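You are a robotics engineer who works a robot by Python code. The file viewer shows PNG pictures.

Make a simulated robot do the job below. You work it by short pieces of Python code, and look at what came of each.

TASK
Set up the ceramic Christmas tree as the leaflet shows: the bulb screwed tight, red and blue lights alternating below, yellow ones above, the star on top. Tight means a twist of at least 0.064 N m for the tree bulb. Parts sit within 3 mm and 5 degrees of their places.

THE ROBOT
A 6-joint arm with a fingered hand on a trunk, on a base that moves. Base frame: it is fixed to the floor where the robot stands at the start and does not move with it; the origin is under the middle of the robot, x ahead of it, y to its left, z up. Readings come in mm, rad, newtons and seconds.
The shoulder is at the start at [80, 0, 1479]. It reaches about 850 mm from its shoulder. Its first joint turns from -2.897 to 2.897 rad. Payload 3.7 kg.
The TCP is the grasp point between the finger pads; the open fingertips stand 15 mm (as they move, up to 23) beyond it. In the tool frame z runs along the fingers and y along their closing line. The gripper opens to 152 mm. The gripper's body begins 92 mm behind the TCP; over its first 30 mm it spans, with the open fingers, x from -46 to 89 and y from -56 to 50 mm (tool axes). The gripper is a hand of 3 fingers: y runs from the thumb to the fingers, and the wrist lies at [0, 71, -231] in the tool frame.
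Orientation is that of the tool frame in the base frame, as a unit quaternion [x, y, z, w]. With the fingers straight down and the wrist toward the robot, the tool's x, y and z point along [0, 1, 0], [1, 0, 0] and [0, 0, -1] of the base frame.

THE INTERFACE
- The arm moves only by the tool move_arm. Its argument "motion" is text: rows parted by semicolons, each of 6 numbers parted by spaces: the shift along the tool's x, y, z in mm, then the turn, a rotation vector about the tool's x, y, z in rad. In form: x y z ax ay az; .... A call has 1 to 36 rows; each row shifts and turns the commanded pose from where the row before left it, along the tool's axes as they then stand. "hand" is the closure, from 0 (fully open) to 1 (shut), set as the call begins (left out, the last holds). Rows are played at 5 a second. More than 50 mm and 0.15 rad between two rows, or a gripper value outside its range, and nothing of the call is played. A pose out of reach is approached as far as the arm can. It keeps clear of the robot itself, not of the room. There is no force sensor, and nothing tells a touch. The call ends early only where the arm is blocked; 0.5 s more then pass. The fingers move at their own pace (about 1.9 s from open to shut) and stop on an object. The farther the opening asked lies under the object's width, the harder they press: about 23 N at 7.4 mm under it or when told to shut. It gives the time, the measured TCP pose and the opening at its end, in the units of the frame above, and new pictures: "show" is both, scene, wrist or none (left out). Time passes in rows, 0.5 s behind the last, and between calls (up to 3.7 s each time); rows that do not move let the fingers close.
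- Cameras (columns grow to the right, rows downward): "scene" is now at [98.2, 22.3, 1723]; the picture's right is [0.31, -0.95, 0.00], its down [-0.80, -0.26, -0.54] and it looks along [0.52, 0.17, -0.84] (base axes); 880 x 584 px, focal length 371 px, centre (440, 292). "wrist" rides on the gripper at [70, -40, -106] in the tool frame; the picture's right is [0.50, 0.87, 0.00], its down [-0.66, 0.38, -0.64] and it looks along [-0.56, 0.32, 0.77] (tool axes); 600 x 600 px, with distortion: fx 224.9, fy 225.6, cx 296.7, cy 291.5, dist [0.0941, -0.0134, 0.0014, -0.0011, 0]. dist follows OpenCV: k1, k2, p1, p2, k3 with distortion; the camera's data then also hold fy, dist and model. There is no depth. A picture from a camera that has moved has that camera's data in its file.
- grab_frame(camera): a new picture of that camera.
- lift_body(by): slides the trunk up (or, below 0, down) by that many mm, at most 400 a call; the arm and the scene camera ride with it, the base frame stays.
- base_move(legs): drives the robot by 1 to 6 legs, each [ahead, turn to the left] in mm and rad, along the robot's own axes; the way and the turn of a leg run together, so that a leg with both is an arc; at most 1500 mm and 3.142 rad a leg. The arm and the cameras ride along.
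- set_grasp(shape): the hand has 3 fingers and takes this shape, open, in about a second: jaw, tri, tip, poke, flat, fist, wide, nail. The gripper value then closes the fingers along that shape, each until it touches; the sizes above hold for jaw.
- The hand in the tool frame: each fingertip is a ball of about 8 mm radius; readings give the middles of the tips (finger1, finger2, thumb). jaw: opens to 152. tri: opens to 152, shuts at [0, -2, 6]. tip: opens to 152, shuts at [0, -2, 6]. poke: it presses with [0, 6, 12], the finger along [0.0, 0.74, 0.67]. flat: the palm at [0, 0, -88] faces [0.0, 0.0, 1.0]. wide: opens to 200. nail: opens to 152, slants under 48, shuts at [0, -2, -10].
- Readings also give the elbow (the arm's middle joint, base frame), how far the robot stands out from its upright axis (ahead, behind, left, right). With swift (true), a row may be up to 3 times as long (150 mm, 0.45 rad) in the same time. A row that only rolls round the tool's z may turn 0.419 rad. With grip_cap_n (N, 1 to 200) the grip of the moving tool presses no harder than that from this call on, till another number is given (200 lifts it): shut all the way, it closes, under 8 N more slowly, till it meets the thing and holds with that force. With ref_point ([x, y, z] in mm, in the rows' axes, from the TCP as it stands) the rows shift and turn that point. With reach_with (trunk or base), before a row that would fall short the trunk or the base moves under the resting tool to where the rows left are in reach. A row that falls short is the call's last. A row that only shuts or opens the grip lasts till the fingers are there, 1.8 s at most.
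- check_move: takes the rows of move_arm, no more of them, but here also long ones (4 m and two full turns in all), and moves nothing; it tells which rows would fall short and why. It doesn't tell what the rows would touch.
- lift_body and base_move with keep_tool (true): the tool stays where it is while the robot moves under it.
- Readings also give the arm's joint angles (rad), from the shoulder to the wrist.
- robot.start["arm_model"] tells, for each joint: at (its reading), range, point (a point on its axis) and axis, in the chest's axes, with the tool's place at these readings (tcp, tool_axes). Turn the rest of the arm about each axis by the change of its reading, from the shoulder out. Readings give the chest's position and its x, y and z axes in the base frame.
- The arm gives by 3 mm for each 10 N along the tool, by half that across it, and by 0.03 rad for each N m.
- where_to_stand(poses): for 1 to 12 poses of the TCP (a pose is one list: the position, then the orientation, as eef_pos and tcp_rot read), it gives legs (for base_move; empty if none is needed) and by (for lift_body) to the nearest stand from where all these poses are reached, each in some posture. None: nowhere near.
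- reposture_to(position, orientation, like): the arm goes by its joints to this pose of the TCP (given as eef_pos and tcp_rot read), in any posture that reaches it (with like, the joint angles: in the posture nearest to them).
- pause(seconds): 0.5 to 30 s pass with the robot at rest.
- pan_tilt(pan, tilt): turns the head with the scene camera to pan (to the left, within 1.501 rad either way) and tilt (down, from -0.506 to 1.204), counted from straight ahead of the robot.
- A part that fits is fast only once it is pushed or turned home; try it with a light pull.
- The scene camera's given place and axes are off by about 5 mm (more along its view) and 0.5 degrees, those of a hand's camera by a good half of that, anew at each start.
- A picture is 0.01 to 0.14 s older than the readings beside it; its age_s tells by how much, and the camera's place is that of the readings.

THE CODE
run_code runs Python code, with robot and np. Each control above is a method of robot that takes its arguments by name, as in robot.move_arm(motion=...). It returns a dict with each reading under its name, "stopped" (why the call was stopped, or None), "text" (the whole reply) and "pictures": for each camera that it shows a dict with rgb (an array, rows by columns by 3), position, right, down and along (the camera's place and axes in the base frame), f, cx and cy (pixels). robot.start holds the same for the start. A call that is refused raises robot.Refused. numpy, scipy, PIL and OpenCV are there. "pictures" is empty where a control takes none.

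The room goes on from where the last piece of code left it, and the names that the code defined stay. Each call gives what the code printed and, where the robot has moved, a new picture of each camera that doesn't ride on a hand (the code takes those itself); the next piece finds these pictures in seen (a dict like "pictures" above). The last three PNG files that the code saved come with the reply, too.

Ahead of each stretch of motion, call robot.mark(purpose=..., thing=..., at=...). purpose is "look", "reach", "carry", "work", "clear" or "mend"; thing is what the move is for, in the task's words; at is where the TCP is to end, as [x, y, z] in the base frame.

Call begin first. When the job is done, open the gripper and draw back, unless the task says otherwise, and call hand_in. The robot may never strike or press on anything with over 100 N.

Request:
begin()

```text
The code runs in /workdir/runs/start0.
time: 0.0
eef_pos: [293.6, 385.0, 960.2]
tcp_rot: [0.707, 0.707, 0.0, 0.001]
finger_gap: 151.9
shape: jaw
fingertips: [[72.2, 42.3, 7.0], [-72.6, 41.9, 6.0], [0.8, -84.3, 5.8]]
joint angles: [-0.935, 0.578, 0.0, 1.045, 0.607, -2.005, 1.089]
elbow: [207.6, 172.9, 1211.8]
trunk travel left (down, up): [-840.0, 0.0]
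robot x, y, heading: [0.8, -2.8, 0.001]
stands out: [425.0, 268.0, 481.0, 304.0]
chest position: [-0.1, -0.5, 1479.3]
chest axes: [[1.0, 0.0, 0.0], [0.0, 1.0, -0.0001], [0.0, 0.0001, 1.0]]
head pan, tilt: [0.314, 0.998]
at 0 s; pictures: scene
```

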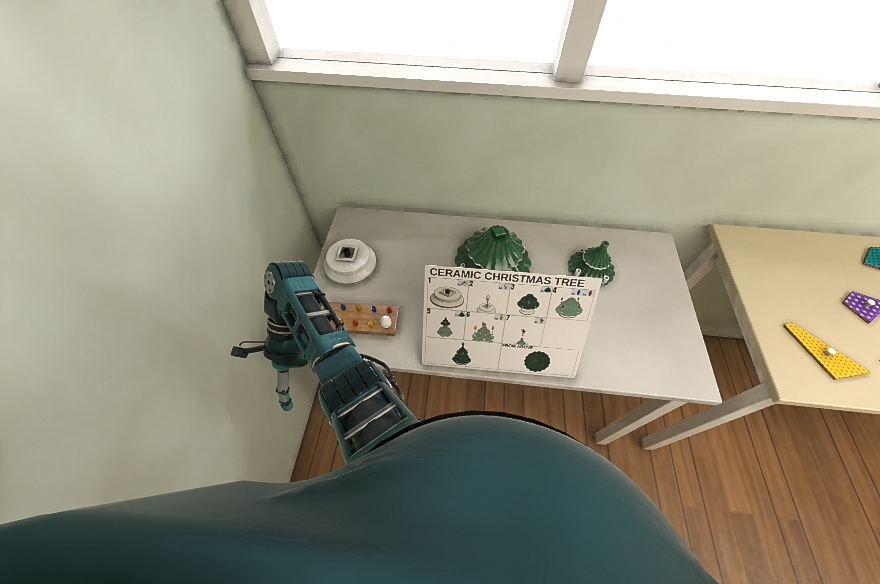

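```python
import numpy as np, cv2
from PIL import Image
print(robot.start.keys())
for k,v in robot.start.items():
    if k not in('pictures',): print(k, v)
s=robot.grab_frame(camera='scene')
print(s.keys())
p=s['pictures']['scene']
print({k:v for k,v in p.items() if k!='rgb'})
im=Image.fromarray(p['rgb'])
im.crop((410,210,630,390)).resize((1320,1080),Image.LANCZOS).save('a.png')
im.crop((300,220,420,350)).resize((1080,1170),Image.LANCZOS).save('b.png')
w=robot.grab_frame(camera='wrist')['pictures']['wrist']
print({k:v for k,v in w.items() if k!='rgb'})
Image.fromarray(w['rgb']).resize((1200,1200),Image.LANCZOS).save('c.png')
```

```text
dict_keys(['stopped', 'text', 'time', 'eef_pos', 'tcp_rot', 'finger_gap', 'shape', 'fingertips', 'joint angles', 'elbow', 'trunk travel left (down, up)', 'robot x, y, heading', 'stands out', 'chest position', 'chest axes', 'head pan, tilt', 'pictures', 'arm_model'])
stopped None
text time: 0.0
eef_pos: [293.6, 385.0, 960.2]
tcp_rot: [0.707, 0.707, 0.0, 0.001]
finger_gap: 151.9
shape: jaw
fingertips: [[72.2, 42.3, 7.0], [-72.6, 41.9, 6.0], [0.8, -84.3, 5.8]]
joint angles: [-0.935, 0.578, 0.0, 1.045, 0.607, -2.005, 1.089]
elbow: [207.6, 172.9, 1211.8]
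trunk travel left (down, up): [-840.0, 0.0]
robot x, y, heading: [0.8, -2.8, 0.001]
stands out: [425.0, 268.0, 481.0, 304.0]
chest position: [-0.1, -0.5, 1479.3]
chest axes: [[1.0, 0.0, 0.0], [0.0, 1.0, -0.0001], [0.0, 0.0001, 1.0]]
head pan, tilt: [0.314, 0.998]
time 0.0
eef_pos [293.6, 385.0, 960.2]
tcp_rot [0.707, 0.707, 0.0, 0.001]
finger_gap 151.9
shape jaw
fingertips [[72.2, 42.3, 7.0], [-72.6, 41.9, 6.0], [0.8, -84.3, 5.8]]
joint angles [-0.935, 0.578, 0.0, 1.045, 0.607, -2.005, 1.089]
elbow [207.6, 172.9, 1211.8]
trunk travel left (down, up) [-840.0, 0.0]
robot x, y, heading [0.8, -2.8, 0.001]
stands out [425.0, 268.0, 481.0, 304.0]
chest position [-0.1, -0.5, 1479.3]
chest axes [[1.0, 0.0, 0.0], [0.0, 1.0, -0.0001], [0.0, 0.0001, 1.0]]
head pan, tilt [0.314, 0.998]
arm_model {'at': [-0.93532, 0.57823, 0.0, 1.04475, 0.60685, -2.00538, 1.08856], 'range': [[-2.86234, 2.86234], [-1.15192, 2.16421], [0.0, 0.0], [0.03491, 2.56563], [-2.86234, 2.86234], [-2.00713, 0.95993], [-3.00197, 3.00197]], 'point': [[80.0, -0.2, 98.3], [80.0, -0.2, 0.1], [113.2, 44.8, -85.7], [208.1, 173.6, -266.6], [258.9, 242.4, -297.2], [364.3, 385.4, -287.9], [319.4, 385.4, -341.5]], 'axis': [[0.0, 0.0001, -1.0], [0.8048, -0.5936, -0.0001], [0.0, 0.0, 0.0], [0.8048, -0.5936, -0.0001], [0.5928, 0.8037, 0.0523], [0.6788, -0.4636, -0.5696], [-0.6428, 0.0, -0.7661]], 'slides': [False, False, False, False, False, False, False], 'tcp': [293.6, 385.4, -518.5], 'tool_axes': [[-0.0002, 1.0, 0.0002], [1.0, 0.0002, 0.0], [0.0, 0.0002, -1.0]]}
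dict_keys(['stopped', 'text', 'taken', 'pictures'])
{'position': array([  98.2,   22.3, 1723. ]), 'right': array([ 3.087e-01, -9.512e-01,  1.000e-04]), 'down': array([-0.7993, -0.2595, -0.542 ]), 'along': array([ 0.5156,  0.1672, -0.8404]), 'f': 371.2, 'cx': 440.0, 'cy': 292.0, 'age_s': 0.102}
{'position': array([ 254.2,  454.7, 1067.4]), 'right': array([ 0.8661,  0.4997, -0.    ]), 'down': array([ 0.3828, -0.6632,  0.6432]), 'along': array([ 0.3214, -0.5571, -0.7657]), 'f': 224.9, 'cx': 296.7, 'cy': 291.5, 'fy': 225.6, 'dist': array([ 0.0941, -0.0134,  0.0014, -0.0011,  0.    ]), 'model': 'radial', 'age_s': 0.094}
at 0 s; pictures: a.png, b.png, c.png
```

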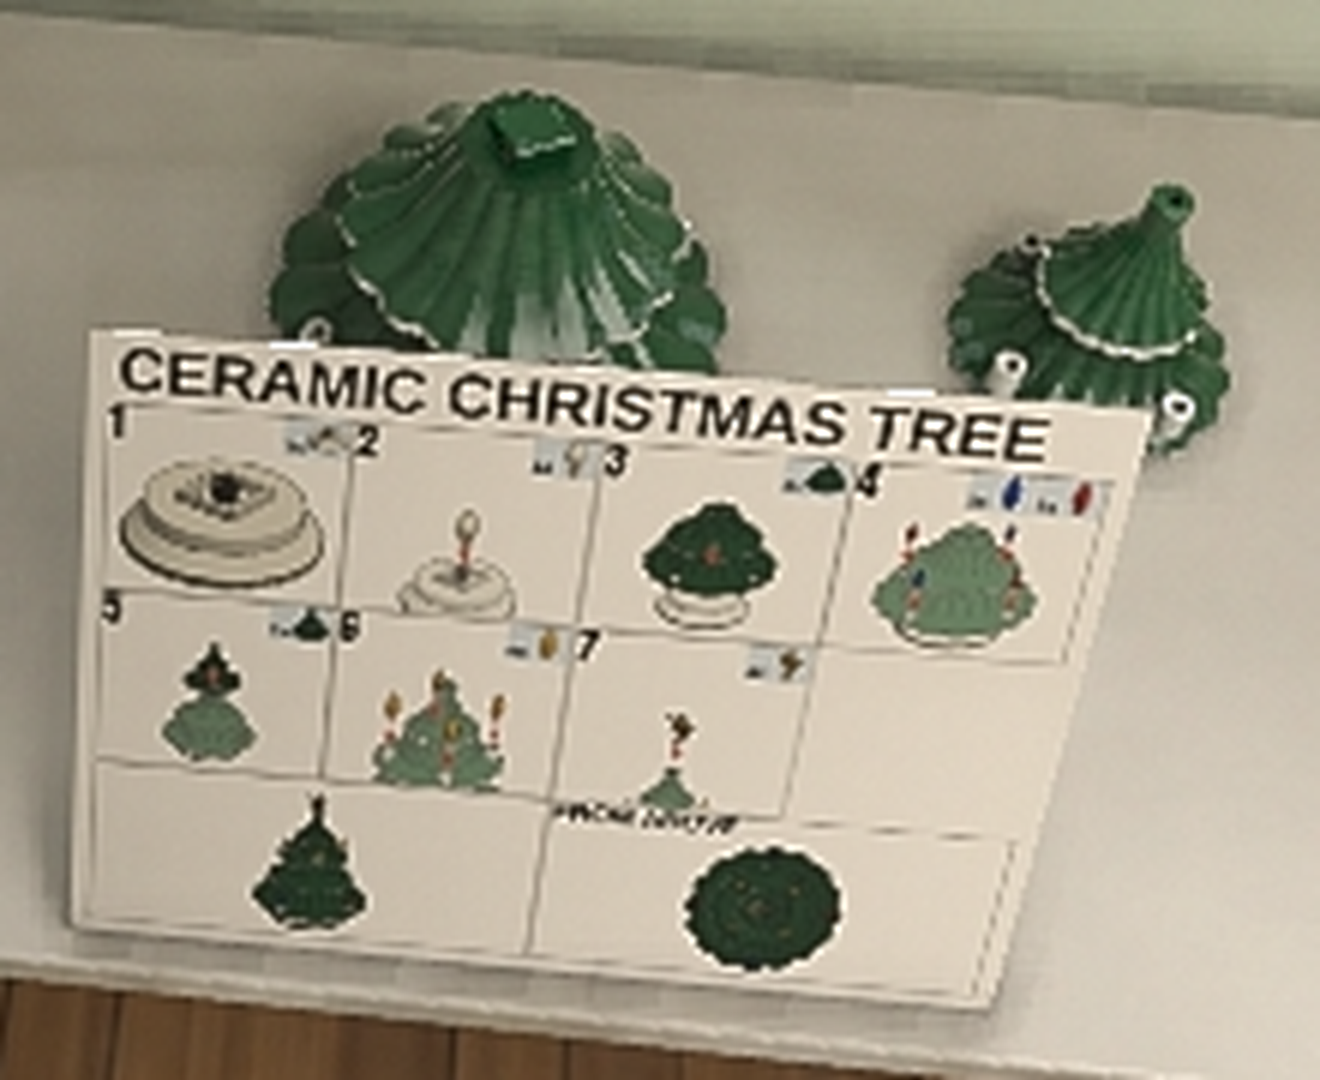

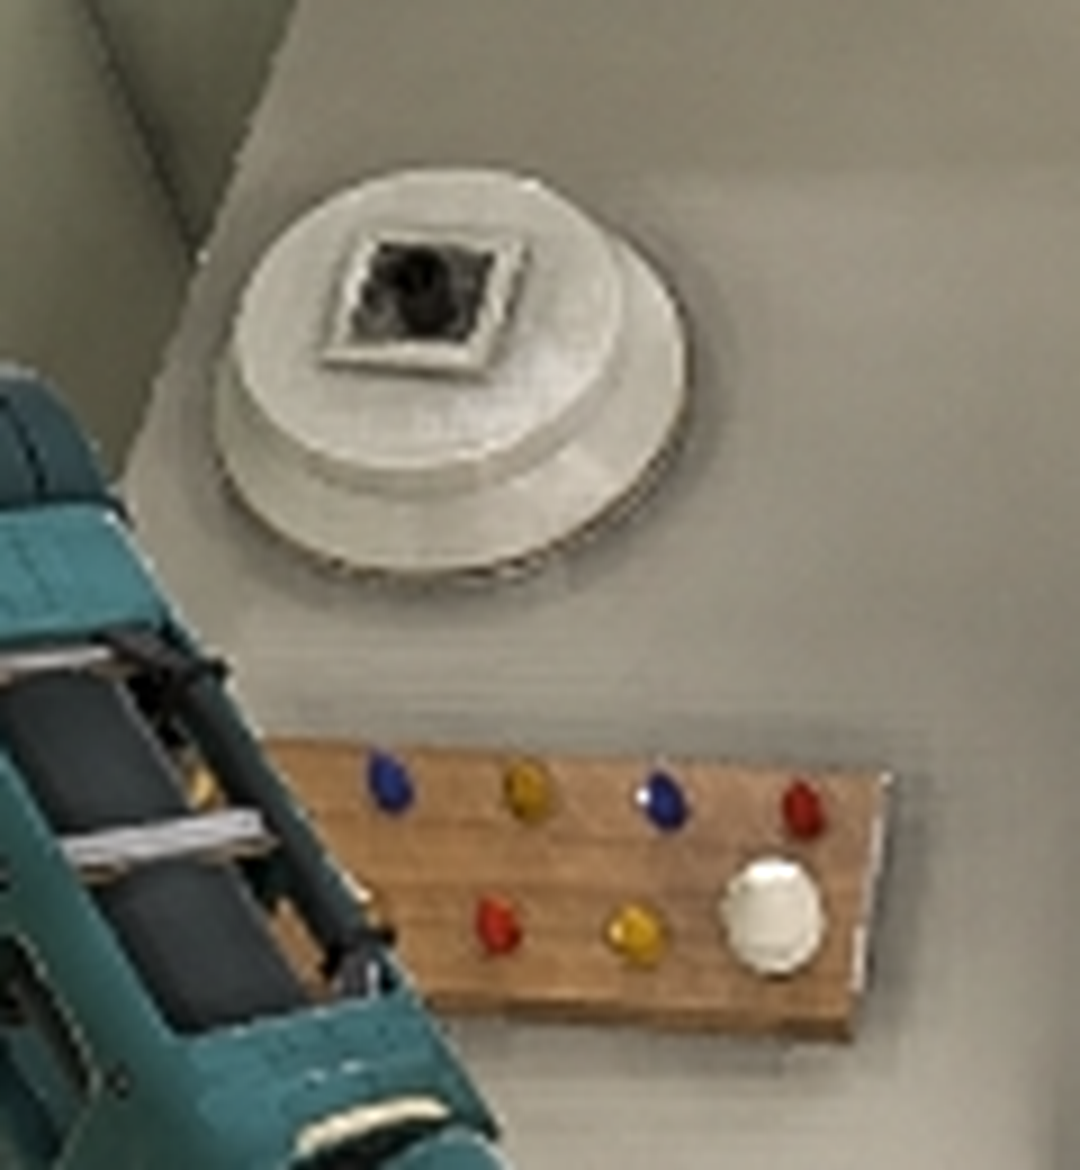

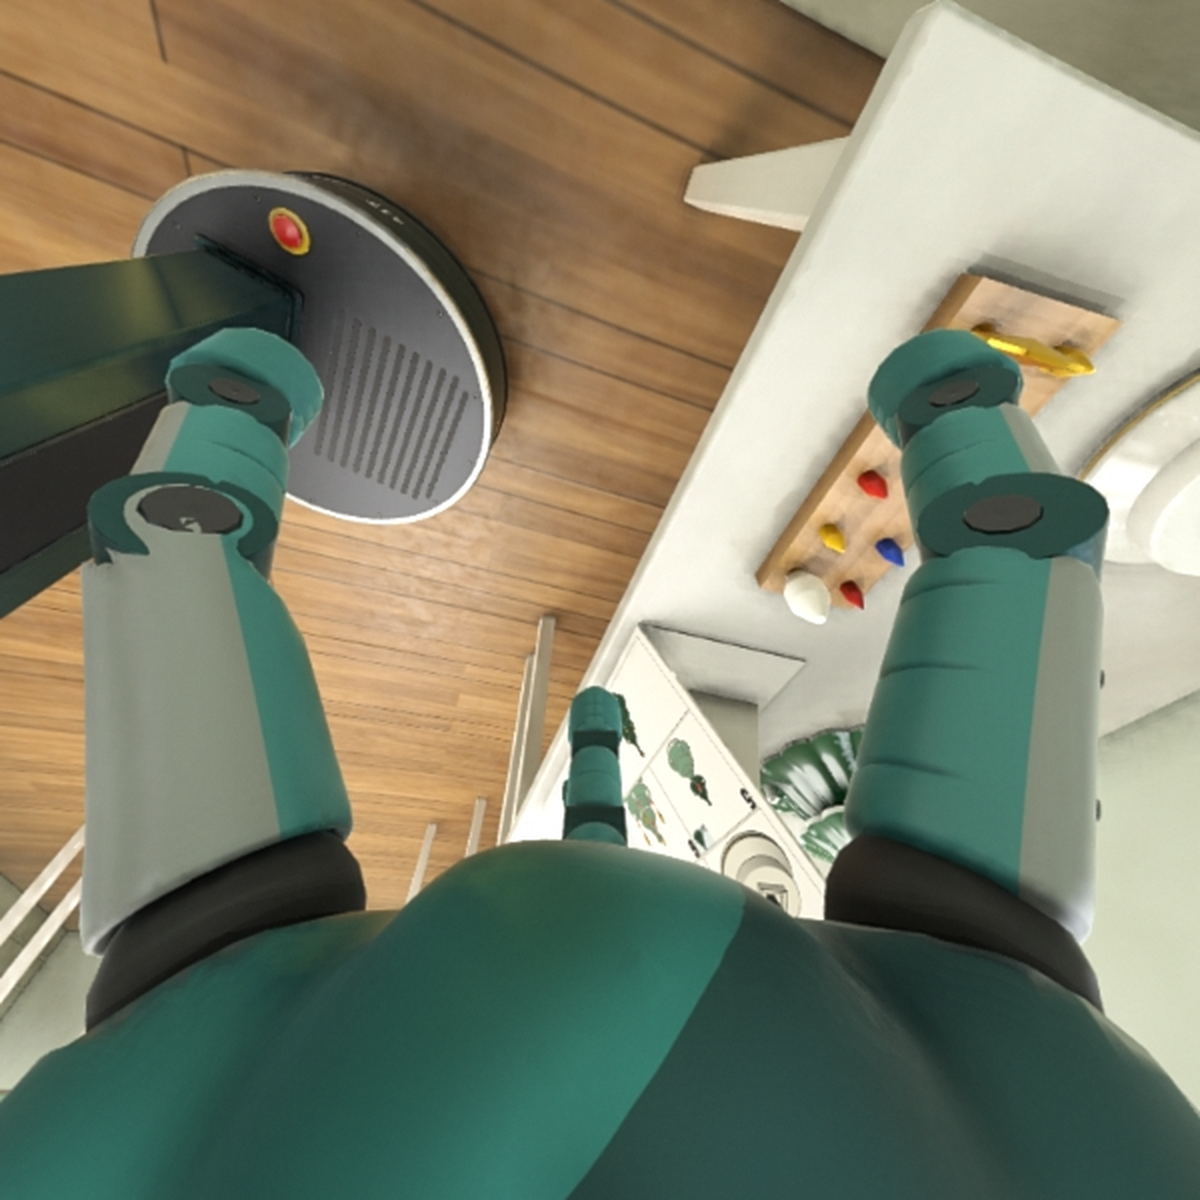

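```python
from scipy.spatial.transform import Rotation as Rot
from scipy.optimize import least_squares
np.set_printoptions(precision=2,suppress=True,linewidth=150)
def KD(p):
    K=np.array([[p['f'],0,p['cx']],[0,p.get('fy',p['f']),p['cy']],[0,0,1.]])
    D=np.array(p.get('dist',np.zeros(5)),float)
    return K,D
def CR(p):
    R=np.array([p['right'],p['down'],p['along']],float).T
    u,s,vt=np.linalg.svd(R); return u@vt
def ray(p,uv):
    K,D=KD(p)
    n=cv2.undistortPointsIter(np.array([[uv]],float),K,D,None,None,(3,100,1e-9))[0,0]
    d=CR(p)@np.array([n[0],n[1],1.]); return np.array(p['position'],float),d/np.linalg.norm(d)
def proj(p,X):
    K,D=KD(p); X=np.atleast_2d(np.array(X,float))
    Xc=(X-p['position'])@CR(p)
    uv,_=cv2.projectPoints(Xc,np.zeros(3),np.zeros(3),K,D); return uv[:,0,:].squeeze()
def onz(p,uv,z):
    o,d=ray(p,uv); return o+d*(z-o[2])/d[2]
def tri(obs):
    A=np.zeros((3,3));b=np.zeros(3)
    rs=[ray(p,uv) for p,uv in obs]
    for o,d in rs:
        M=np.eye(3)-np.outer(d,d);A+=M;b+=M@o
    X=np.linalg.solve(A,b)
    return X,[round(float(np.linalg.norm(np.cross(X-o,d))),1) for o,d in rs]
def crop(p,box,sc,name,grid=0,pts=None):
    rgb=p['rgb'] if isinstance(p,dict) else p
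    x0,y0,x1,y1=box
    a=np.array(Image.fromarray(rgb).crop(box).resize((int((x1-x0)*sc),int((y1-y0)*sc)),Image.BICUBIC)).copy()
    if grid:
        for x in range(-(-x0//grid)*grid,x1,grid):
            X=int((x+.5-x0)*sc); cv2.line(a,(X,0),(X,10),(255,0,255),1); cv2.putText(a,str(x),(X+2,22),0,.45,(255,0,255),1)
        for y in range(-(-y0//grid)*grid,y1,grid):
            Y=int((y+.5-y0)*sc); cv2.line(a,(0,Y),(10,Y),(255,0,255),1); cv2.putText(a,str(y),(12,Y+4),0,.45,(255,0,255),1)
    if pts is not None:
        for u,v in np.atleast_2d(pts):
            cv2.circle(a,(int(round((u+.5-x0)*sc)),int(round((v+.5-y0)*sc))),2,(255,0,255),-1)
    Image.fromarray(a).save(name)
S0=p;W0=w
sb=lambda x,y:(300+x/9-.5,220+y/9-.5)
sa=lambda x,y:(410+x/6-.5,210+y/6-.5)
wc=lambda x,y:(x/2-.5,y/2-.5)
print('bulb',tri([(S0,sb(772,915)),(W0,wc(806,597))]))
print('red',tri([(S0,sb(803,808)),(W0,wc(852,594))]))
print('blue',tri([(S0,sb(664,800)),(W0,wc(890,551))]))
print('yel',tri([(S0,sb(636,932)),(W0,wc(832,538))]))
print('red2',tri([(S0,sb(497,926)),(W0,wc(873,484))]))
print('leaf bl',tri([(S0,sa(72,922)),(W0,wc(638,626))]))
print('tray',tri([(S0,sb(850,1040)),(W0,wc(756,578))]))
```

```text
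bulb (array([528.95, 325.92, 787.71]), [0.7, 0.7])
red (array([578.81, 338.3 , 767.49]), [0.4, 0.4])
blue (array([567.99, 383.6 , 766.38]), [0.4, 0.4])
yel (array([518.21, 371.25, 768.61]), [0.9, 0.9])
red2 (array([508.25, 416.49, 765.24]), [0.5, 0.5])
leaf bl (array([457.24, 193.06, 743.61]), [0.8, 0.8])
tray (array([515.74, 299.28, 742.73]), [0.2, 0.2])
at 0 s; pictures: none, as the robot has not moved
```

```python
zt=738
for n,uv in dict(tfl=(337,207),tfr=(672,234),tnr=(721,402),tn=(420,368),base=sb(452,400),baseL=sb(217,430),baseR=sb(690,360),baseN=sb(440,578),lbl=sa(72,922),lbr=sa(992,1005),bigL=sa(270,305),bigR=sa(725,320),smL=sa(948,335),smR=sa(1230,380),t2=(711,225),t2n=(776,401)).items():
    print(n,onz(S0,uv,zt))
print(onz(W0,wc(940,3),zt), onz(W0,wc(1200,140),zt), onz(W0,wc(620,615),zt))
for z in (850,880,910,940):
    print(z,'leaf top',onz(S0,sa(90,330),z),onz(S0,sa(1152,410),z),'big',onz(S0,sa(530,122),z),'small',onz(S0,sa(1172,200),z))
for uv in ((245,68),(255,82),(880,118),(880,100)):
    o,d=ray(S0,uv); print(uv,d)
print('wall floor',onz(S0,(745,338),0),onz(S0,(292,480),0),onz(S0,(318,392),0))
```

```text
tfl [941.08 696.88 738.  ]
tfr [1184.61 -481.82  738.  ]
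tnr [ 602.45 -597.42  738.  ]
tn [445.35 193.48 738.  ]
base [715.38 537.51 738.  ]
baseL [676.25 613.47 738.  ]
baseR [759.64 461.42 738.  ]
baseN [641.9  507.17 738.  ]
lbl [460.1  194.28 738.  ]
lbr [ 552.35 -220.47  738.  ]
bigL [837.22 211.07 738.  ]
bigR [905.08 -31.87 738.  ]
smL [ 932.79 -150.82  738.  ]
smR [ 949.37 -300.88  738.  ]
t2 [1272.6  -614.99  738.  ]
t2n [ 650.4  -736.54  738.  ]
[358.34 574.91 738.  ] [507.16 607.05 738.  ] [435.41 192.58 738.  ]
850 leaf top [711.2  269.02 850.  ] [ 822.88 -229.82  850.  ] big [910.58  95.06 850.  ] small [ 959.83 -228.5   850.  ]
880 leaf top [690.13 260.54 880.  ] [ 797.98 -221.16  880.  ] big [882.66  92.56 880.  ] small [ 930.22 -219.88  880.  ]
910 leaf top [669.07 252.06 910.  ] [ 773.08 -212.5   910.  ] big [854.75  90.06 910.  ] small [ 900.61 -211.26  910.  ]
940 leaf top [648.   243.59 940.  ] [ 748.17 -203.83  940.  ] big [826.83  87.56 940.  ] small [ 871.   -202.65  940.  ]
(245, 68) [ 0.65  0.64 -0.4 ]
(255, 82) [ 0.65  0.63 -0.43]
(880, 118) [ 0.78 -0.52 -0.36]
(880, 100) [ 0.79 -0.51 -0.34]
wall floor [ 1370.67 -1205.2     -0.  ] [ 79.15 663.68   0.  ] [445.42 738.31   0.  ]
at 0 s; pictures: none, as the robot has not moved
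```

```python
AM=robot.start['arm_model']
Q0=np.array(AM['at']);RNG=np.array(AM['range']);PT=np.array(AM['point'],float);AX=np.array(AM['axis'],float)
for i in range(7):
    if np.linalg.norm(AX[i])>0: AX[i]/=np.linalg.norm(AX[i])
R0=np.array(AM['tool_axes'],float).T; u_,s_,v_=np.linalg.svd(R0);R0=u_@v_
IDX=[0,1,3,4,5,6]
def rodr(a,t):
    K=np.array([[0,-a[2],a[1]],[a[2],0,-a[0]],[-a[1],a[0],0]]);return np.eye(3)+np.sin(t)*K+(1-np.cos(t))*K@K
def fk(q,full=False):
    R=np.eye(3);t=np.zeros(3);pts=[];axs=[]
    for i in IDX:
        pts.append(R@PT[i]+t);axs.append(R@AX[i])
        Ri=rodr(AX[i],q[i]-Q0[i]); t=R@(PT[i]-Ri@PT[i])+t; R=R@Ri
    P=R@np.array(AM['tcp'])+t
    return (P,R@R0,pts,axs) if full else (P,R@R0)
def Rz(a): return rodr(np.array([0,0,1.]),a)
def ik(P,R,q,it=60):
    q=np.array(q,float)
    for k in range(it):
        p_,r_,pts,axs=fk(q,True)
        e=np.r_[P-p_,200*Rot.from_matrix(R@r_.T).as_rotvec()]
        if np.linalg.norm(e)<.05: break
        J=np.array([np.r_[np.cross(a,p_-o),200*a] for o,a in zip(pts,axs)]).T
        dq=np.linalg.solve(J.T@J+25*np.eye(6),J.T@e); m=np.abs(dq).max()
        if m>.3:dq*=.3/m
        q[IDX]+=dq; q=np.clip(q,RNG[:,0],RNG[:,1])
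    return q,np.linalg.norm(e)
def ikw(P,R,stand,q):
    # stand=(x,y,heading,chest z)
    Rb=Rz(stand[2]);o=np.array([stand[0],stand[1],stand[3]])
    q,e=ik(Rb.T@(np.array(P)-o),Rb.T@R,q)
    _,_,pts,_=fk(q,True)
    return q,e,Rb@pts[2]+o,Rb@pts[4]+o
def down(psi):
    # fingers down, thumb (-y) toward azimuth psi
    y=-np.array([np.cos(psi),np.sin(psi),0]);z=np.array([0,0,-1.]);return np.array([np.cross(y,z),y,z]).T
C=np.array([358.3,574.9]);TH=np.arctan2(602.45-358.34,597.42+574.91);U=np.array([np.cos(TH),np.sin(TH)]);V=np.array([-U[1],U[0]])
T2B=lambda u,v:C+u*U+v*V
B2T=lambda P:np.array([(np.array(P[:2])-C)@U,(np.array(P[:2])-C)@V])
print(TH,np.degrees(TH))
for z in (150,250,350):
    print(z,[onz(W0,wc(*uv),z)[:2] for uv in ((135,250),(230,172),(350,190),(460,300),(492,420),(400,522),(290,495),(300,300),(197,238))])
print('leg',B2T(onz(W0,wc(688,185),0)), B2T(onz(S0,(598,440),0)))
qn=np.array([0,0.6,0,1.0,0,-0.9,0.])
for q7 in(-1.57,0,1.57):
    qn[6]=q7;print(fk(qn))
```

```text
0.20529285642648046 11.76241423742249
150 [array([-311.28,   16.34]), array([-194.81,  192.58]), array([-50.06, 263.  ]), array([127.58, 217.93]), array([245.39,  57.2 ]), array([ 149.17, -276.31]), array([ -70.11, -326.04]), array([-97.  ,  78.23]), array([-234.33,   82.85])]
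250 [array([-249.64,   64.12]), array([-145.87,  221.15]), array([-16.9 , 283.89]), array([141.38, 243.74]), array([246.35, 100.53]), array([ 160.62, -196.63]), array([ -34.75, -240.94]), array([-58.72, 119.27]), array([-181.08,  123.38])]
350 [array([-188.  ,  111.91]), array([-96.92, 249.73]), array([ 16.27, 304.79]), array([155.19, 269.55]), array([247.31, 143.86]), array([ 172.07, -116.95]), array([   0.6 , -155.83]), array([-20.43, 160.31]), array([-127.83,  163.91])]
leg [ 27.77 -48.47] [   43.47 -1141.77]
(array([ 707.42,   93.84, -459.03]), array([[-0.76, -0.41,  0.49],
       [ 0.  ,  0.77,  0.64],
       [-0.64,  0.49, -0.59]]))
(array([ 779.24,   -0.19, -398.54]), array([[-0.  ,  0.17,  0.99],
       [ 1.  , -0.  ,  0.  ],
       [ 0.  ,  0.99, -0.17]]))
(array([ 707.38,  -94.17, -459.08]), array([[ 0.76, -0.41,  0.49],
       [ 0.  , -0.77, -0.64],
       [ 0.64,  0.49, -0.59]]))
at 0 s; pictures: none, as the robot has not moved
```

```python
def stand(u,v,hrel,cz): 
    x,y=T2B(u,v);return (x,y,TH+np.radians(hrel),cz)
def psirange(P,st):
    sh=np.array(st[:2])+80*np.array([np.cos(st[2]),np.sin(st[2])])
    az=np.arctan2(*(np.array(P[:2])-sh)[::-1])
    q=np.array([-(az-st[2]),0.6,0,1.0,0,-0.9,0.]);
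    q,e,el,wr=ikw(P,down(az),st,q)
    if e>1: return None
    out=[];mz=el[2]
    for sg in(1,-1):
        qq=q.copy();last=0
        for d in range(10,260,10):
            qq,e,el,wr=ikw(P,down(az+sg*np.radians(d)),st,qq)
            if e>1:break
            last=d;mz=min(mz,el[2])
        out.append(round(np.degrees(az))+sg*last)
    return out,round(mz)
tg=dict(bulb=[529,326,790],star=[490,510,790],sock=[715,537,850],low=[870,88,890],lowB=[715,537,950],upB=[715,537,1060],starB=[715,537,1110],up=[935,-222,860])
for su,sv,h in((-150,-330,25),(-200,-330,25),(-130,-400,15)):
  for cz in(1300,1380,1450):
    st=stand(su,sv,h,cz);print(su,sv,h,cz,{k:psirange(P,st) for k,P in tg.items()})
```

```text
-150 -330 25 1300 {'bulb': None, 'star': None, 'sock': None, 'low': None, 'lowB': None, 'upB': None, 'starB': None, 'up': None}
-150 -330 25 1380 {'bulb': None, 'star': None, 'sock': None, 'low': None, 'lowB': None, 'upB': None, 'starB': None, 'up': None}
-150 -330 25 1450 {'bulb': None, 'star': None, 'sock': None, 'low': None, 'lowB': None, 'upB': None, 'starB': None, 'up': None}
-200 -330 25 1300 {'bulb': None, 'star': None, 'sock': None, 'low': None, 'lowB': None, 'upB': None, 'starB': None, 'up': None}
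-200 -330 25 1380 {'bulb': None, 'star': None, 'sock': None, 'low': None, 'lowB': None, 'upB': None, 'starB': None, 'up': None}
-200 -330 25 1450 {'bulb': None, 'star': None, 'sock': None, 'low': None, 'lowB': None, 'upB': None, 'starB': None, 'up': None}
-130 -400 15 1300 {'bulb': None, 'star': None, 'sock': None, 'low': None, 'lowB': None, 'upB': None, 'starB': None, 'up': None}
-130 -400 15 1380 {'bulb': None, 'star': None, 'sock': None, 'low': None, 'lowB': None, 'upB': None, 'starB': None, 'up': None}
-130 -400 15 1450 {'bulb': None, 'star': None, 'sock': None, 'low': None, 'lowB': None, 'upB': None, 'starB': None, 'up': None}
at 0 s; pictures: none, as the robot has not moved
```

```python
Z=np.zeros(7)
P_,R_,pts_,axs_=fk(Z,True)
print(P_,R_);print(np.array(pts_));print(np.array(axs_))
WT=np.array([0,71,-231.])
# wrist centre in tool frame
def closest(o1,a1,o2,a2):
    t=np.linalg.lstsq(np.array([a1,-a2]).T,o2-o1,rcond=None)[0];return o1+t[0]*a1,o2+t[1]*a2
print(closest(pts_[3],axs_[3],pts_[4],axs_[4]),closest(pts_[4],axs_[4],pts_[5],axs_[5]), R_.T@(pts_[4]-P_))
```

```text
[ 173.99   -0.11 -825.04] [[-0.    0.77  0.64]
 [ 1.   -0.    0.  ]
 [ 0.    0.64 -0.77]]
[[  80.     -0.2    98.3 ]
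 [  79.99   -0.2     0.1 ]
 [ 115.01   -0.1  -341.25]
 [  79.98   -0.14 -425.06]
 [  79.96   -0.07 -602.94]
 [  79.98   -0.11 -672.87]]
[[ 0.  0. -1.]
 [-0. -1. -0.]
 [-0. -1. -0.]
 [ 0.  0. -1.]
 [ 0. -1. -0.]
 [ 0.  0. -1.]]
(array([  79.99,   -0.11, -602.94]), array([  79.96,   -0.11, -602.94])) (array([  79.96,   -0.11, -602.94]), array([  79.98,   -0.11, -602.94])) [   0.08   70.72 -230.58]
at 0 s; pictures: none, as the robot has not moved
```

```python
WT=np.array([0.08,70.72,-230.58]);RZ0=R_.copy()
E1=np.array([35.0,-341.35]);E2=np.array([-35.05,-261.7]);L1=np.linalg.norm(E1);L2=np.linalg.norm(E2)
wrap=lambda a:(a+np.pi)%(2*np.pi)-np.pi
def ikc(P,R,st):
    Rb=Rz(st[2]);o=np.array([st[0],st[1],st[3]])
    Pc=Rb.T@(np.array(P,float)-o);Rc=Rb.T@R
    W=Pc+Rc@WT-np.array([80,0,0]);r=np.hypot(W[0],W[1]);d=np.hypot(r,W[2])
    if d>L1+L2-.5: return []
    q1=-np.arctan2(W[1],W[0])
    a=np.arctan2(W[2],r)-np.arccos(np.clip((L1**2+d**2-L2**2)/(2*L1*d),-1,1))
    el=L1*np.array([np.cos(a),np.sin(a)]);b=np.arctan2(W[2]-el[1],r-el[0])
    q2=wrap(a-np.arctan2(E1[1],E1[0]));q4=wrap(b-np.arctan2(E2[1],E2[0])-q2)
    R3=Rz(-q1)@rodr(np.array([0,-1.,0]),q2+q4)
    M=R3.T@Rc@RZ0.T  # = Rz(-q5) Ry(-q6) Rz(-q7)
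    A,B,Cc=Rot.from_matrix(M).as_euler('ZYZ')
    elw=Rb@(np.array([80,0,0])+Rz(-q1)@np.array([el[0],0,el[1]]))+o
    out=[]
    for a_,b_,c_ in((A,B,Cc),(A+np.pi,-B,Cc+np.pi)):
        q=np.array([q1,q2,0,q4,wrap(-a_),-b_,wrap(-c_)])
        mg=np.min(np.minimum(q-RNG[:,0],RNG[:,1]-q)[IDX])
        out.append((q,mg,elw))
    return out
print(ikc([293.6,385,960.2],down(np.pi),(0,0,0,1479)))
def psimap(P,st):
    s=''
    for d in range(0,360,10):
        o=ikc(P,down(np.radians(d)+TH),st)
        s+='.' if not o else ('B' if o[0][1]>0.03 and o[1][1]>.03 else '1' if o[0][1]>0.03 else '2' if o[1][1]>.03 else 'x')
    return s
for su,sv,h in((-150,-330,25),(-220,-330,25)):
  for cz in(1250,1330,1400,1479):
    st=stand(su,sv,h,cz);print(su,sv,h,cz)
    for k,P in tg.items(): print('  %6s'%k,psimap(P,st))
```

```text
[(array([-0.93,  0.58,  0.  ,  1.05,  0.61, -2.01,  1.09]), np.float64(0.0008707108499979022), array([ 207.99,  173.35, 1211.96])), (array([-0.93,  0.58,  0.  ,  1.05, -2.53,  2.01, -2.05]), np.float64(-1.0463292891500022), array([ 207.99,  173.35, 1211.96]))]
-150 -330 25 1250
    bulb xx111111xxxxxxxxxxxxxxxxxxxxxx111111
    star 1111xx1111111xxxxxxxxxxxxxxxxxxxxx11
    sock 11xx1111111xxxxxxxxxxxxxxxxxxxx11111
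     low 111111111.............1111111111xx11
    lowB 1xxx1111xxxxxxxxxxxxxxxxxxxxxxxxxx11
     upB xxxxxxxxxxxxxxxxxxxxxxxxxxxxxxxxxxxx
   starB xxxxxxxxxxxxxxxxxxxxxxxxxxxxxxxxxxxx
      up ....................................
-150 -330 25 1330
    bulb xx11111111xxxxxxxxxxxxxxxxxx11111111
    star 11111x111111111xxxxxxxxxxxxxxxxx1111
    sock 11xx111111111xxxxxxxxxxxxxxx11111111
     low 1111111.................111111111x11
    lowB 11xx1111111xxxxxxxxxxxxxxxxxxxx11111
     upB 1xxx11xxxxxxxxxxxxxxxxxxxxxxxxxxxxxx
   starB xxxxxxxxxxxxxxxxxxxxxxxxxxxxxxxxxxxx
      up ....................................
-150 -330 25 1400
    bulb 11B111111111xxxxxxxxxxxxxx111111111B
    star 111B1x11111111111xxxxxxxxxxxx1111111
    sock 11xx1111111111111........11111111111
     low 11111.....................1111111x11
    lowB 11xx11111111xxxxxxxxxxxxxxxxx1111111
     upB 11xx11111xxxxxxxxxxxxxxxxxxxxxxx1111
   starB 1xxx111xxxxxxxxxxxxxxxxxxxxxxxxxxx11
      up ....................................
-150 -330 25 1479
    bulb 11BBB1111111111111111111111111111BBB
    star 1BBB1xBBB111111111111111111111111111
    sock B1x1BBB1111...................11111B
     low ................................1x1.
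    lowB 11xx1111111111111x11..1xx11111111111
     upB 11xx11111111xxxxxxxxxxxxxxxxxx111111
   starB 11xx111111xxxxxxxxxxxxxxxxxxxxxx1111
      up ....................................
-220 -330 25 1250
    bulb xx111111xxxxxxxxxxxxxxxxxxxxxx111111
    star 111xx1111111xxxxxxxxxxxxxxxxxxxx1111
    sock 11xx111111111xxxx.......xxxx11111111
     low 1111.......................111111xx1
    lowB 1xxx111111xxxxxxxxxxxxxxxxxxxxx11111
     upB 1xxx11xxxxxxxxxxxxxxxxxxxxxxxxxxxxx1
   starB xxxxxxxxxxxxxxxxxxxxxxxxxxxxxxxxxxxx
      up ....................................
-220 -330 25 1330
    bulb xx11111111xxxxxxxxxxxxxxxxx111111111
    star 1111x111111111xxxxxxxxxxxxxxxx111111
    sock 11x11111111111.............111111111
     low 11...........................1111x11
    lowB 11xx11111111xxxxxx.....xxxxxx1111111
     upB 1xxx11111xxxxxxxxxxxxxxxxxxxxxxx1111
   starB 1xxx1111xxxxxxxxxxxxxxxxxxxxxxxxxx11
      up ....................................
-220 -330 25 1400
    bulb x1B1111111111xxxxxxxxxxxx11111111111
    star 1111x111111111111xxxxxxxxxx111111111
    sock 11x11111111....................11111
     low ....................................
    lowB 11x111111111111...........1111111111
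     upB 1xxx1111111xxxxxxxxxxxxxxxxxxx111111
   starB 1xxx111111xxxxxxxxxxxxxxxxxxxxx11111
      up ....................................
-220 -330 25 1479
    bulb x1BBB1111111111111111111111111111BBB
    star BBB1x1BBB1111111111......11111111111
    sock .Bx1B...............................
     low ....................................
    lowB 11x111111111..................111111
     upB 11xx1111111111xx.........xx111111111
   starB 11xx11111111xxxxxxx...xxxxxxx1111111
      up ....................................
at 0 s; pictures: none, as the robot has not moved
```

```python
def grab(cam,n=1):
    ps=[robot.grab_frame(camera=cam)['pictures'][cam] for _ in range(n)]
    p=dict(ps[-1]);p['rgb']=np.clip(np.mean([q['rgb'].astype(float) for q in ps],0)+.5,0,255).astype(np.uint8);return p
S0=grab('scene',8);W0=grab('wrist',4)
def rect(p,O,ex,ey,w,h,sc):
    xs,ys=np.meshgrid(np.arange(int(w*sc))/sc,np.arange(int(h*sc))/sc)
    X=O+xs[...,None]*ex+ys[...,None]*ey
    uv=proj(p,X.reshape(-1,3)).reshape(*xs.shape,2).astype(np.float32)
    return cv2.remap(p['rgb'],uv[...,0],uv[...,1],cv2.INTER_CUBIC)
TL=onz(S0,sa(90,330),997);TR=onz(S0,sa(1152,410),997);BL=onz(S0,sa(72,922),742)
ex=(TR-TL)/np.linalg.norm(TR-TL);ey=(BL-TL)/np.linalg.norm(BL-TL);print(TL,TR,np.linalg.norm(TR-TL),np.linalg.norm(BL-TL),ex@ey)
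a=rect(S0,TL,ex,ey,430,300,3.2)
b=cv2.addWeighted(a,1.8,cv2.GaussianBlur(a,(0,0),7),-.8,0)
Image.fromarray(b).save('a.png')
crop(S0,(445,215,625,295),8,'b.png',grid=10)
```

```text
[607.98 227.48 997.  ] [ 700.86 -187.37  997.  ] 425.1168331707594 297.4553298815042 0.0015157488154886435
at 0 s; pictures: a.png, b.png
```

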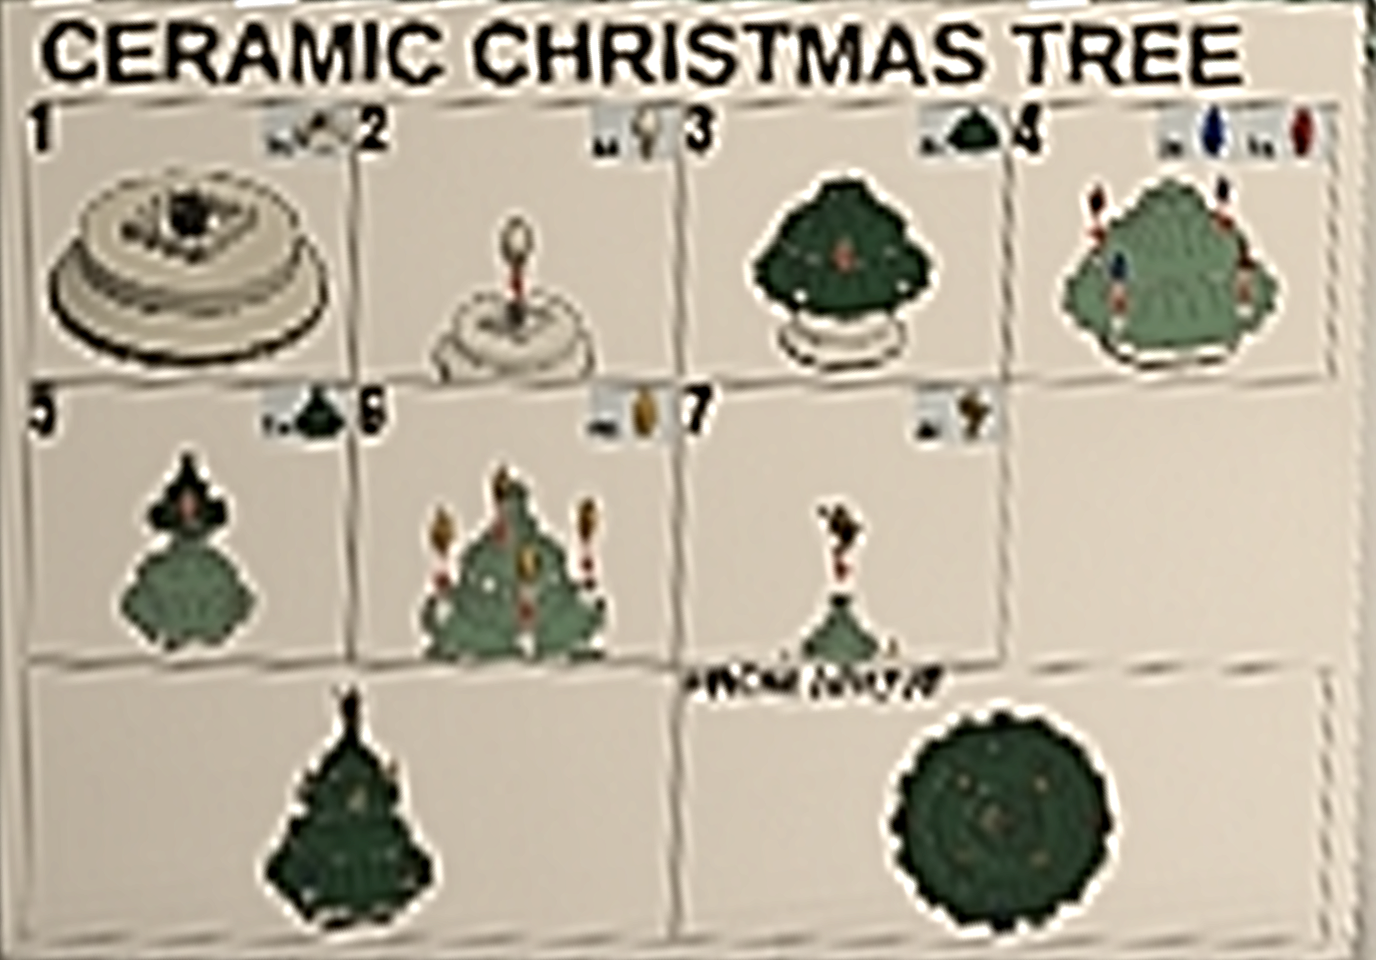

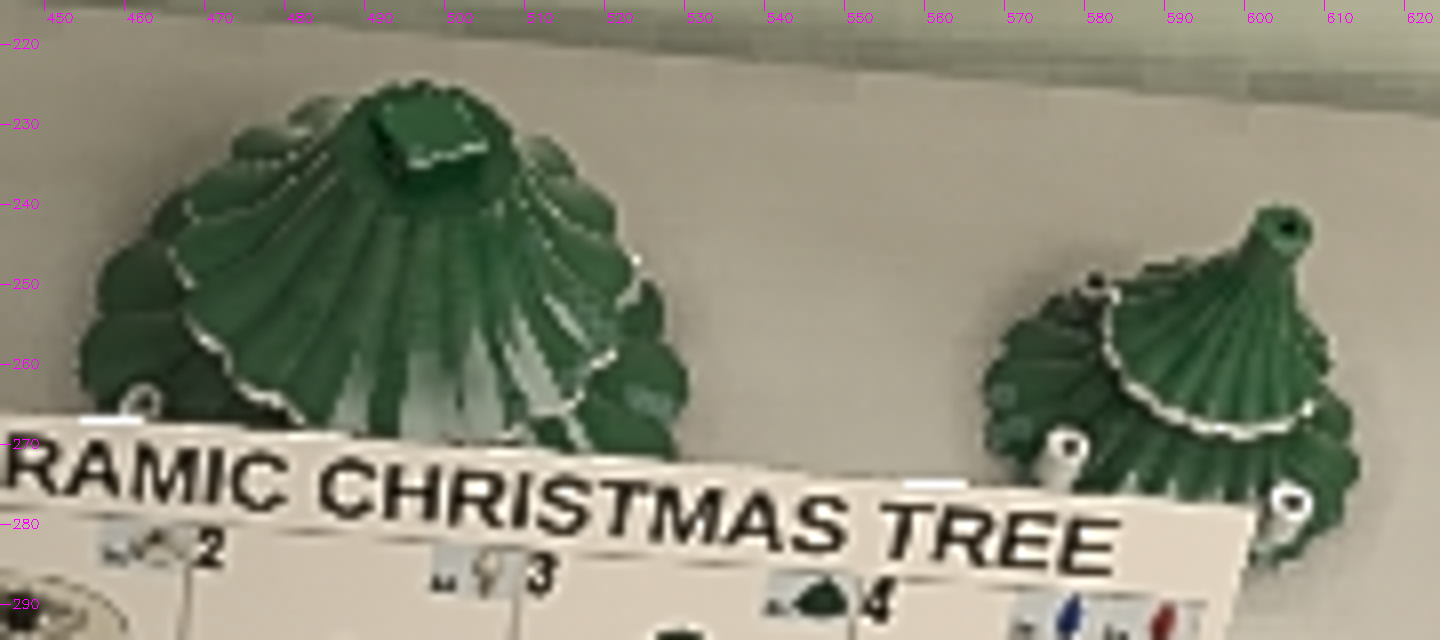

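```python
def headcam(pan,tilt,pos):
    al=np.array([np.cos(pan)*np.cos(tilt),np.sin(pan)*np.cos(tilt),-np.sin(tilt)]);r=np.array([np.sin(pan),-np.cos(pan),0])
    return dict(position=np.array(pos),right=r,down=np.cross(al,r),along=al,f=371.2,cx=440,cy=292)
LP=lambda x,y:TL+ex*x/3.2+ey*y/3.2
best=[]
for pan in np.arange(-1.5,1.51,.1):
  for tilt in np.arange(.3,1.2,.03):
    c=headcam(pan,tilt,S0['position'])
    uv=proj(c,[LP(860,950),LP(1150,950),LP(1150,680),LP(780,480),LP(1300,170),LP(250,950)])
    if (uv[:,0]>12).all() and (uv[:,0]<868).all() and (uv[:,1]<570).all():
        a=proj(c,[LP(1000,820),LP(1032,820),LP(1000,852)]);d1=a[1]-a[0];d2=a[2]-a[0]
        best.append((abs(d1[0]*d2[1]-d1[1]*d2[0]),pan,tilt,*proj(c,[715,537,780])))
best.sort(reverse=True);print(np.array(best[:6]))
a=proj(S0,[LP(1000,820),LP(1032,820),LP(1000,852)]);d1=a[1]-a[0];d2=a[2]-a[0];print(abs(d1[0]*d2[1]-d1[1]*d2[0]))
print('wall',[B2T(onz(W0,wc(*uv),0)) for uv in((782,2),(884,60))])
```

```text
[[ 23.55   1.3    0.99 587.26 280.67]
 [ 22.91   1.1    0.9  538.01 294.39]
 [ 22.63   1.2    0.96 562.61 280.87]
 [ 22.22   1.3    1.02 587.47 269.51]
 [ 22.11   0.8    0.75 465.37 335.97]
 [ 21.94   0.9    0.81 489.44 316.38]]
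11.34547588206829
wall [array([ 71.29, 154.2 ]), array([246.29, 153.64])]
at 0 s; pictures: none, as the robot has not moved
```

```python
robot.mark(purpose='look',thing='leaflet and tree base',at=[294,385,960])
r=robot.pan_tilt(pan=0.8,tilt=0.75)
S1=grab('scene',8)
print({k:v for k,v in S1.items() if k!='rgb'})
a=rect(S1,TL-ex*5-ey*5,ex,ey,440,310,3.2)
Image.fromarray(a).save('a.png')
crop(S1,(410,300,530,460),8,'b.png',grid=10)
```

```text
{'position': array([  89.7,   61.3, 1742.4]), 'right': array([ 0.72, -0.7 ,  0.  ]), 'down': array([-0.48, -0.49, -0.73]), 'along': array([ 0.51,  0.52, -0.68]), 'f': 371.2, 'cx': 440.0, 'cy': 292.0, 'age_s': 0.118}
at 1 s; pictures: scene, a.png, b.png
```

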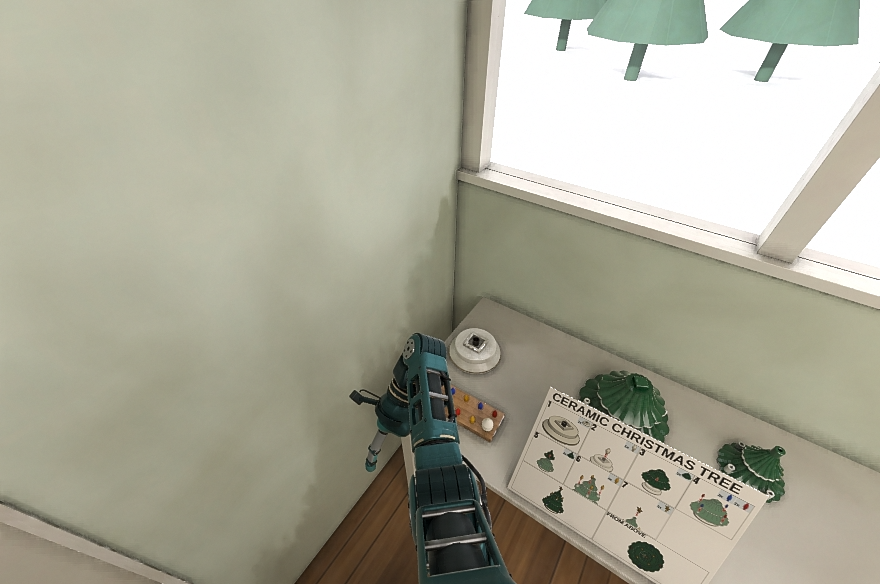

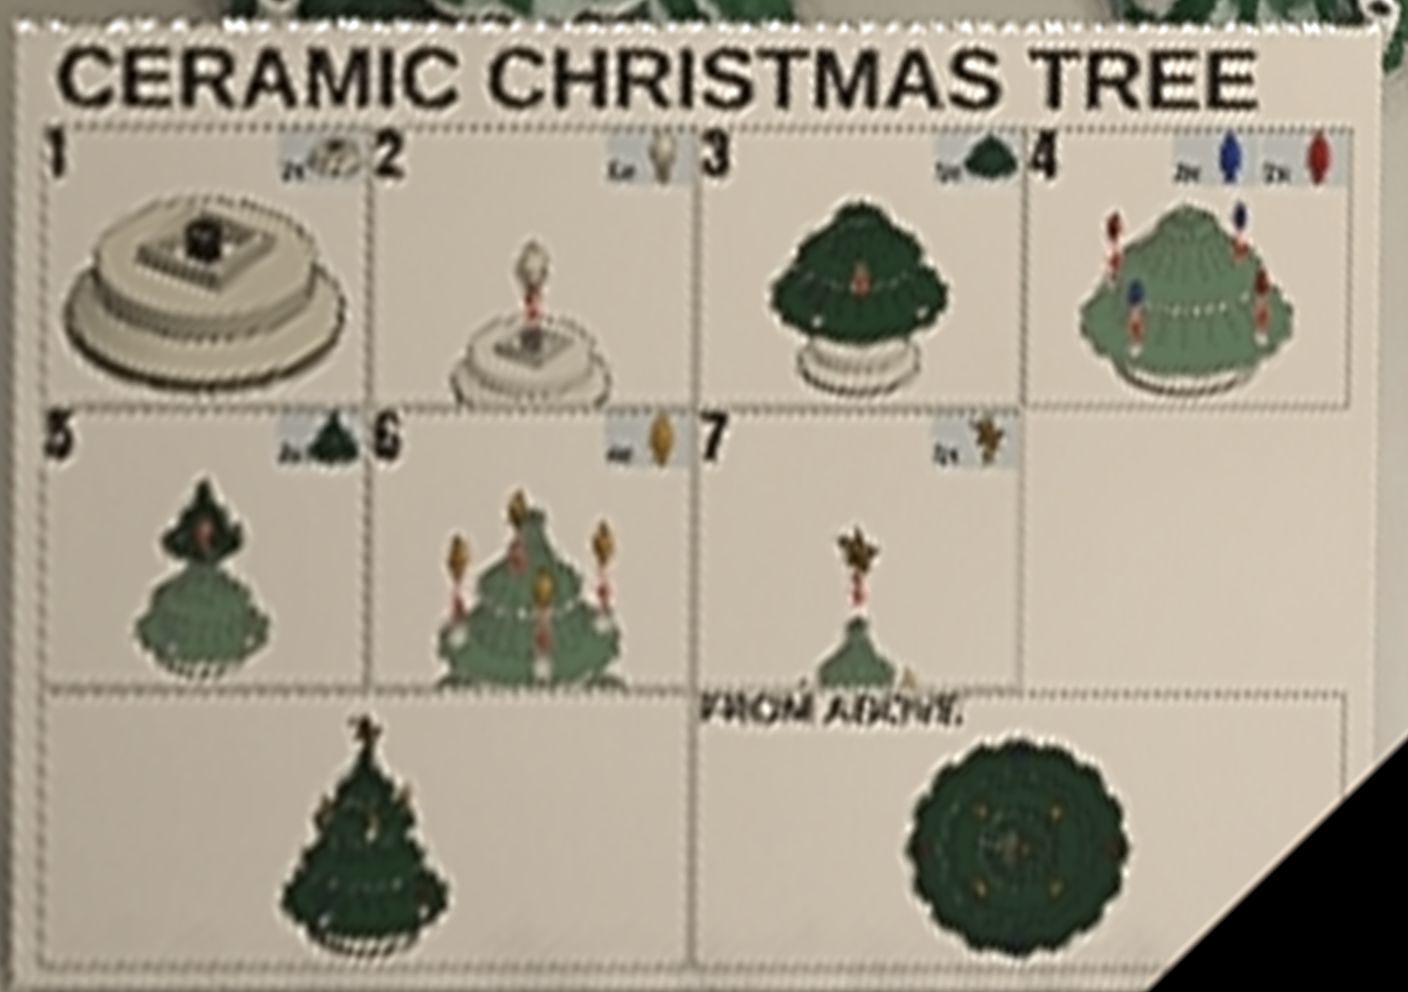

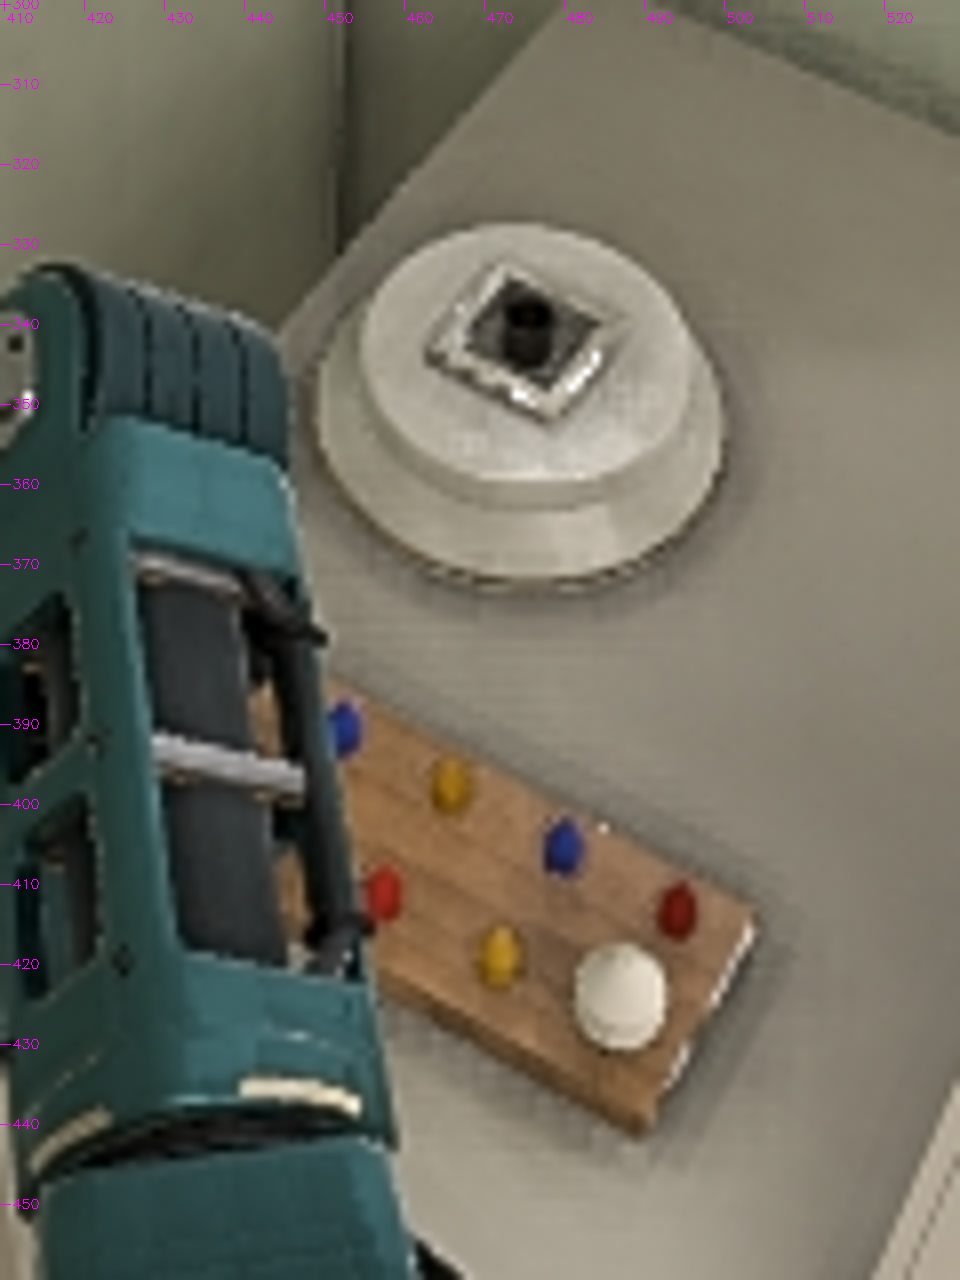

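```python
S1=grab('scene',16)
a=rect(S1,LP(870,700),ex,ey,85,85,8).astype(float)
a=np.clip((a-20)*3.2,0,255).astype(np.uint8)
b=rect(S1,LP(730,440),ex,ey,70,85,8)
Image.fromarray(np.hstack([a,b])).save('a.png')
```

```text
at 1 s; pictures: a.png
```

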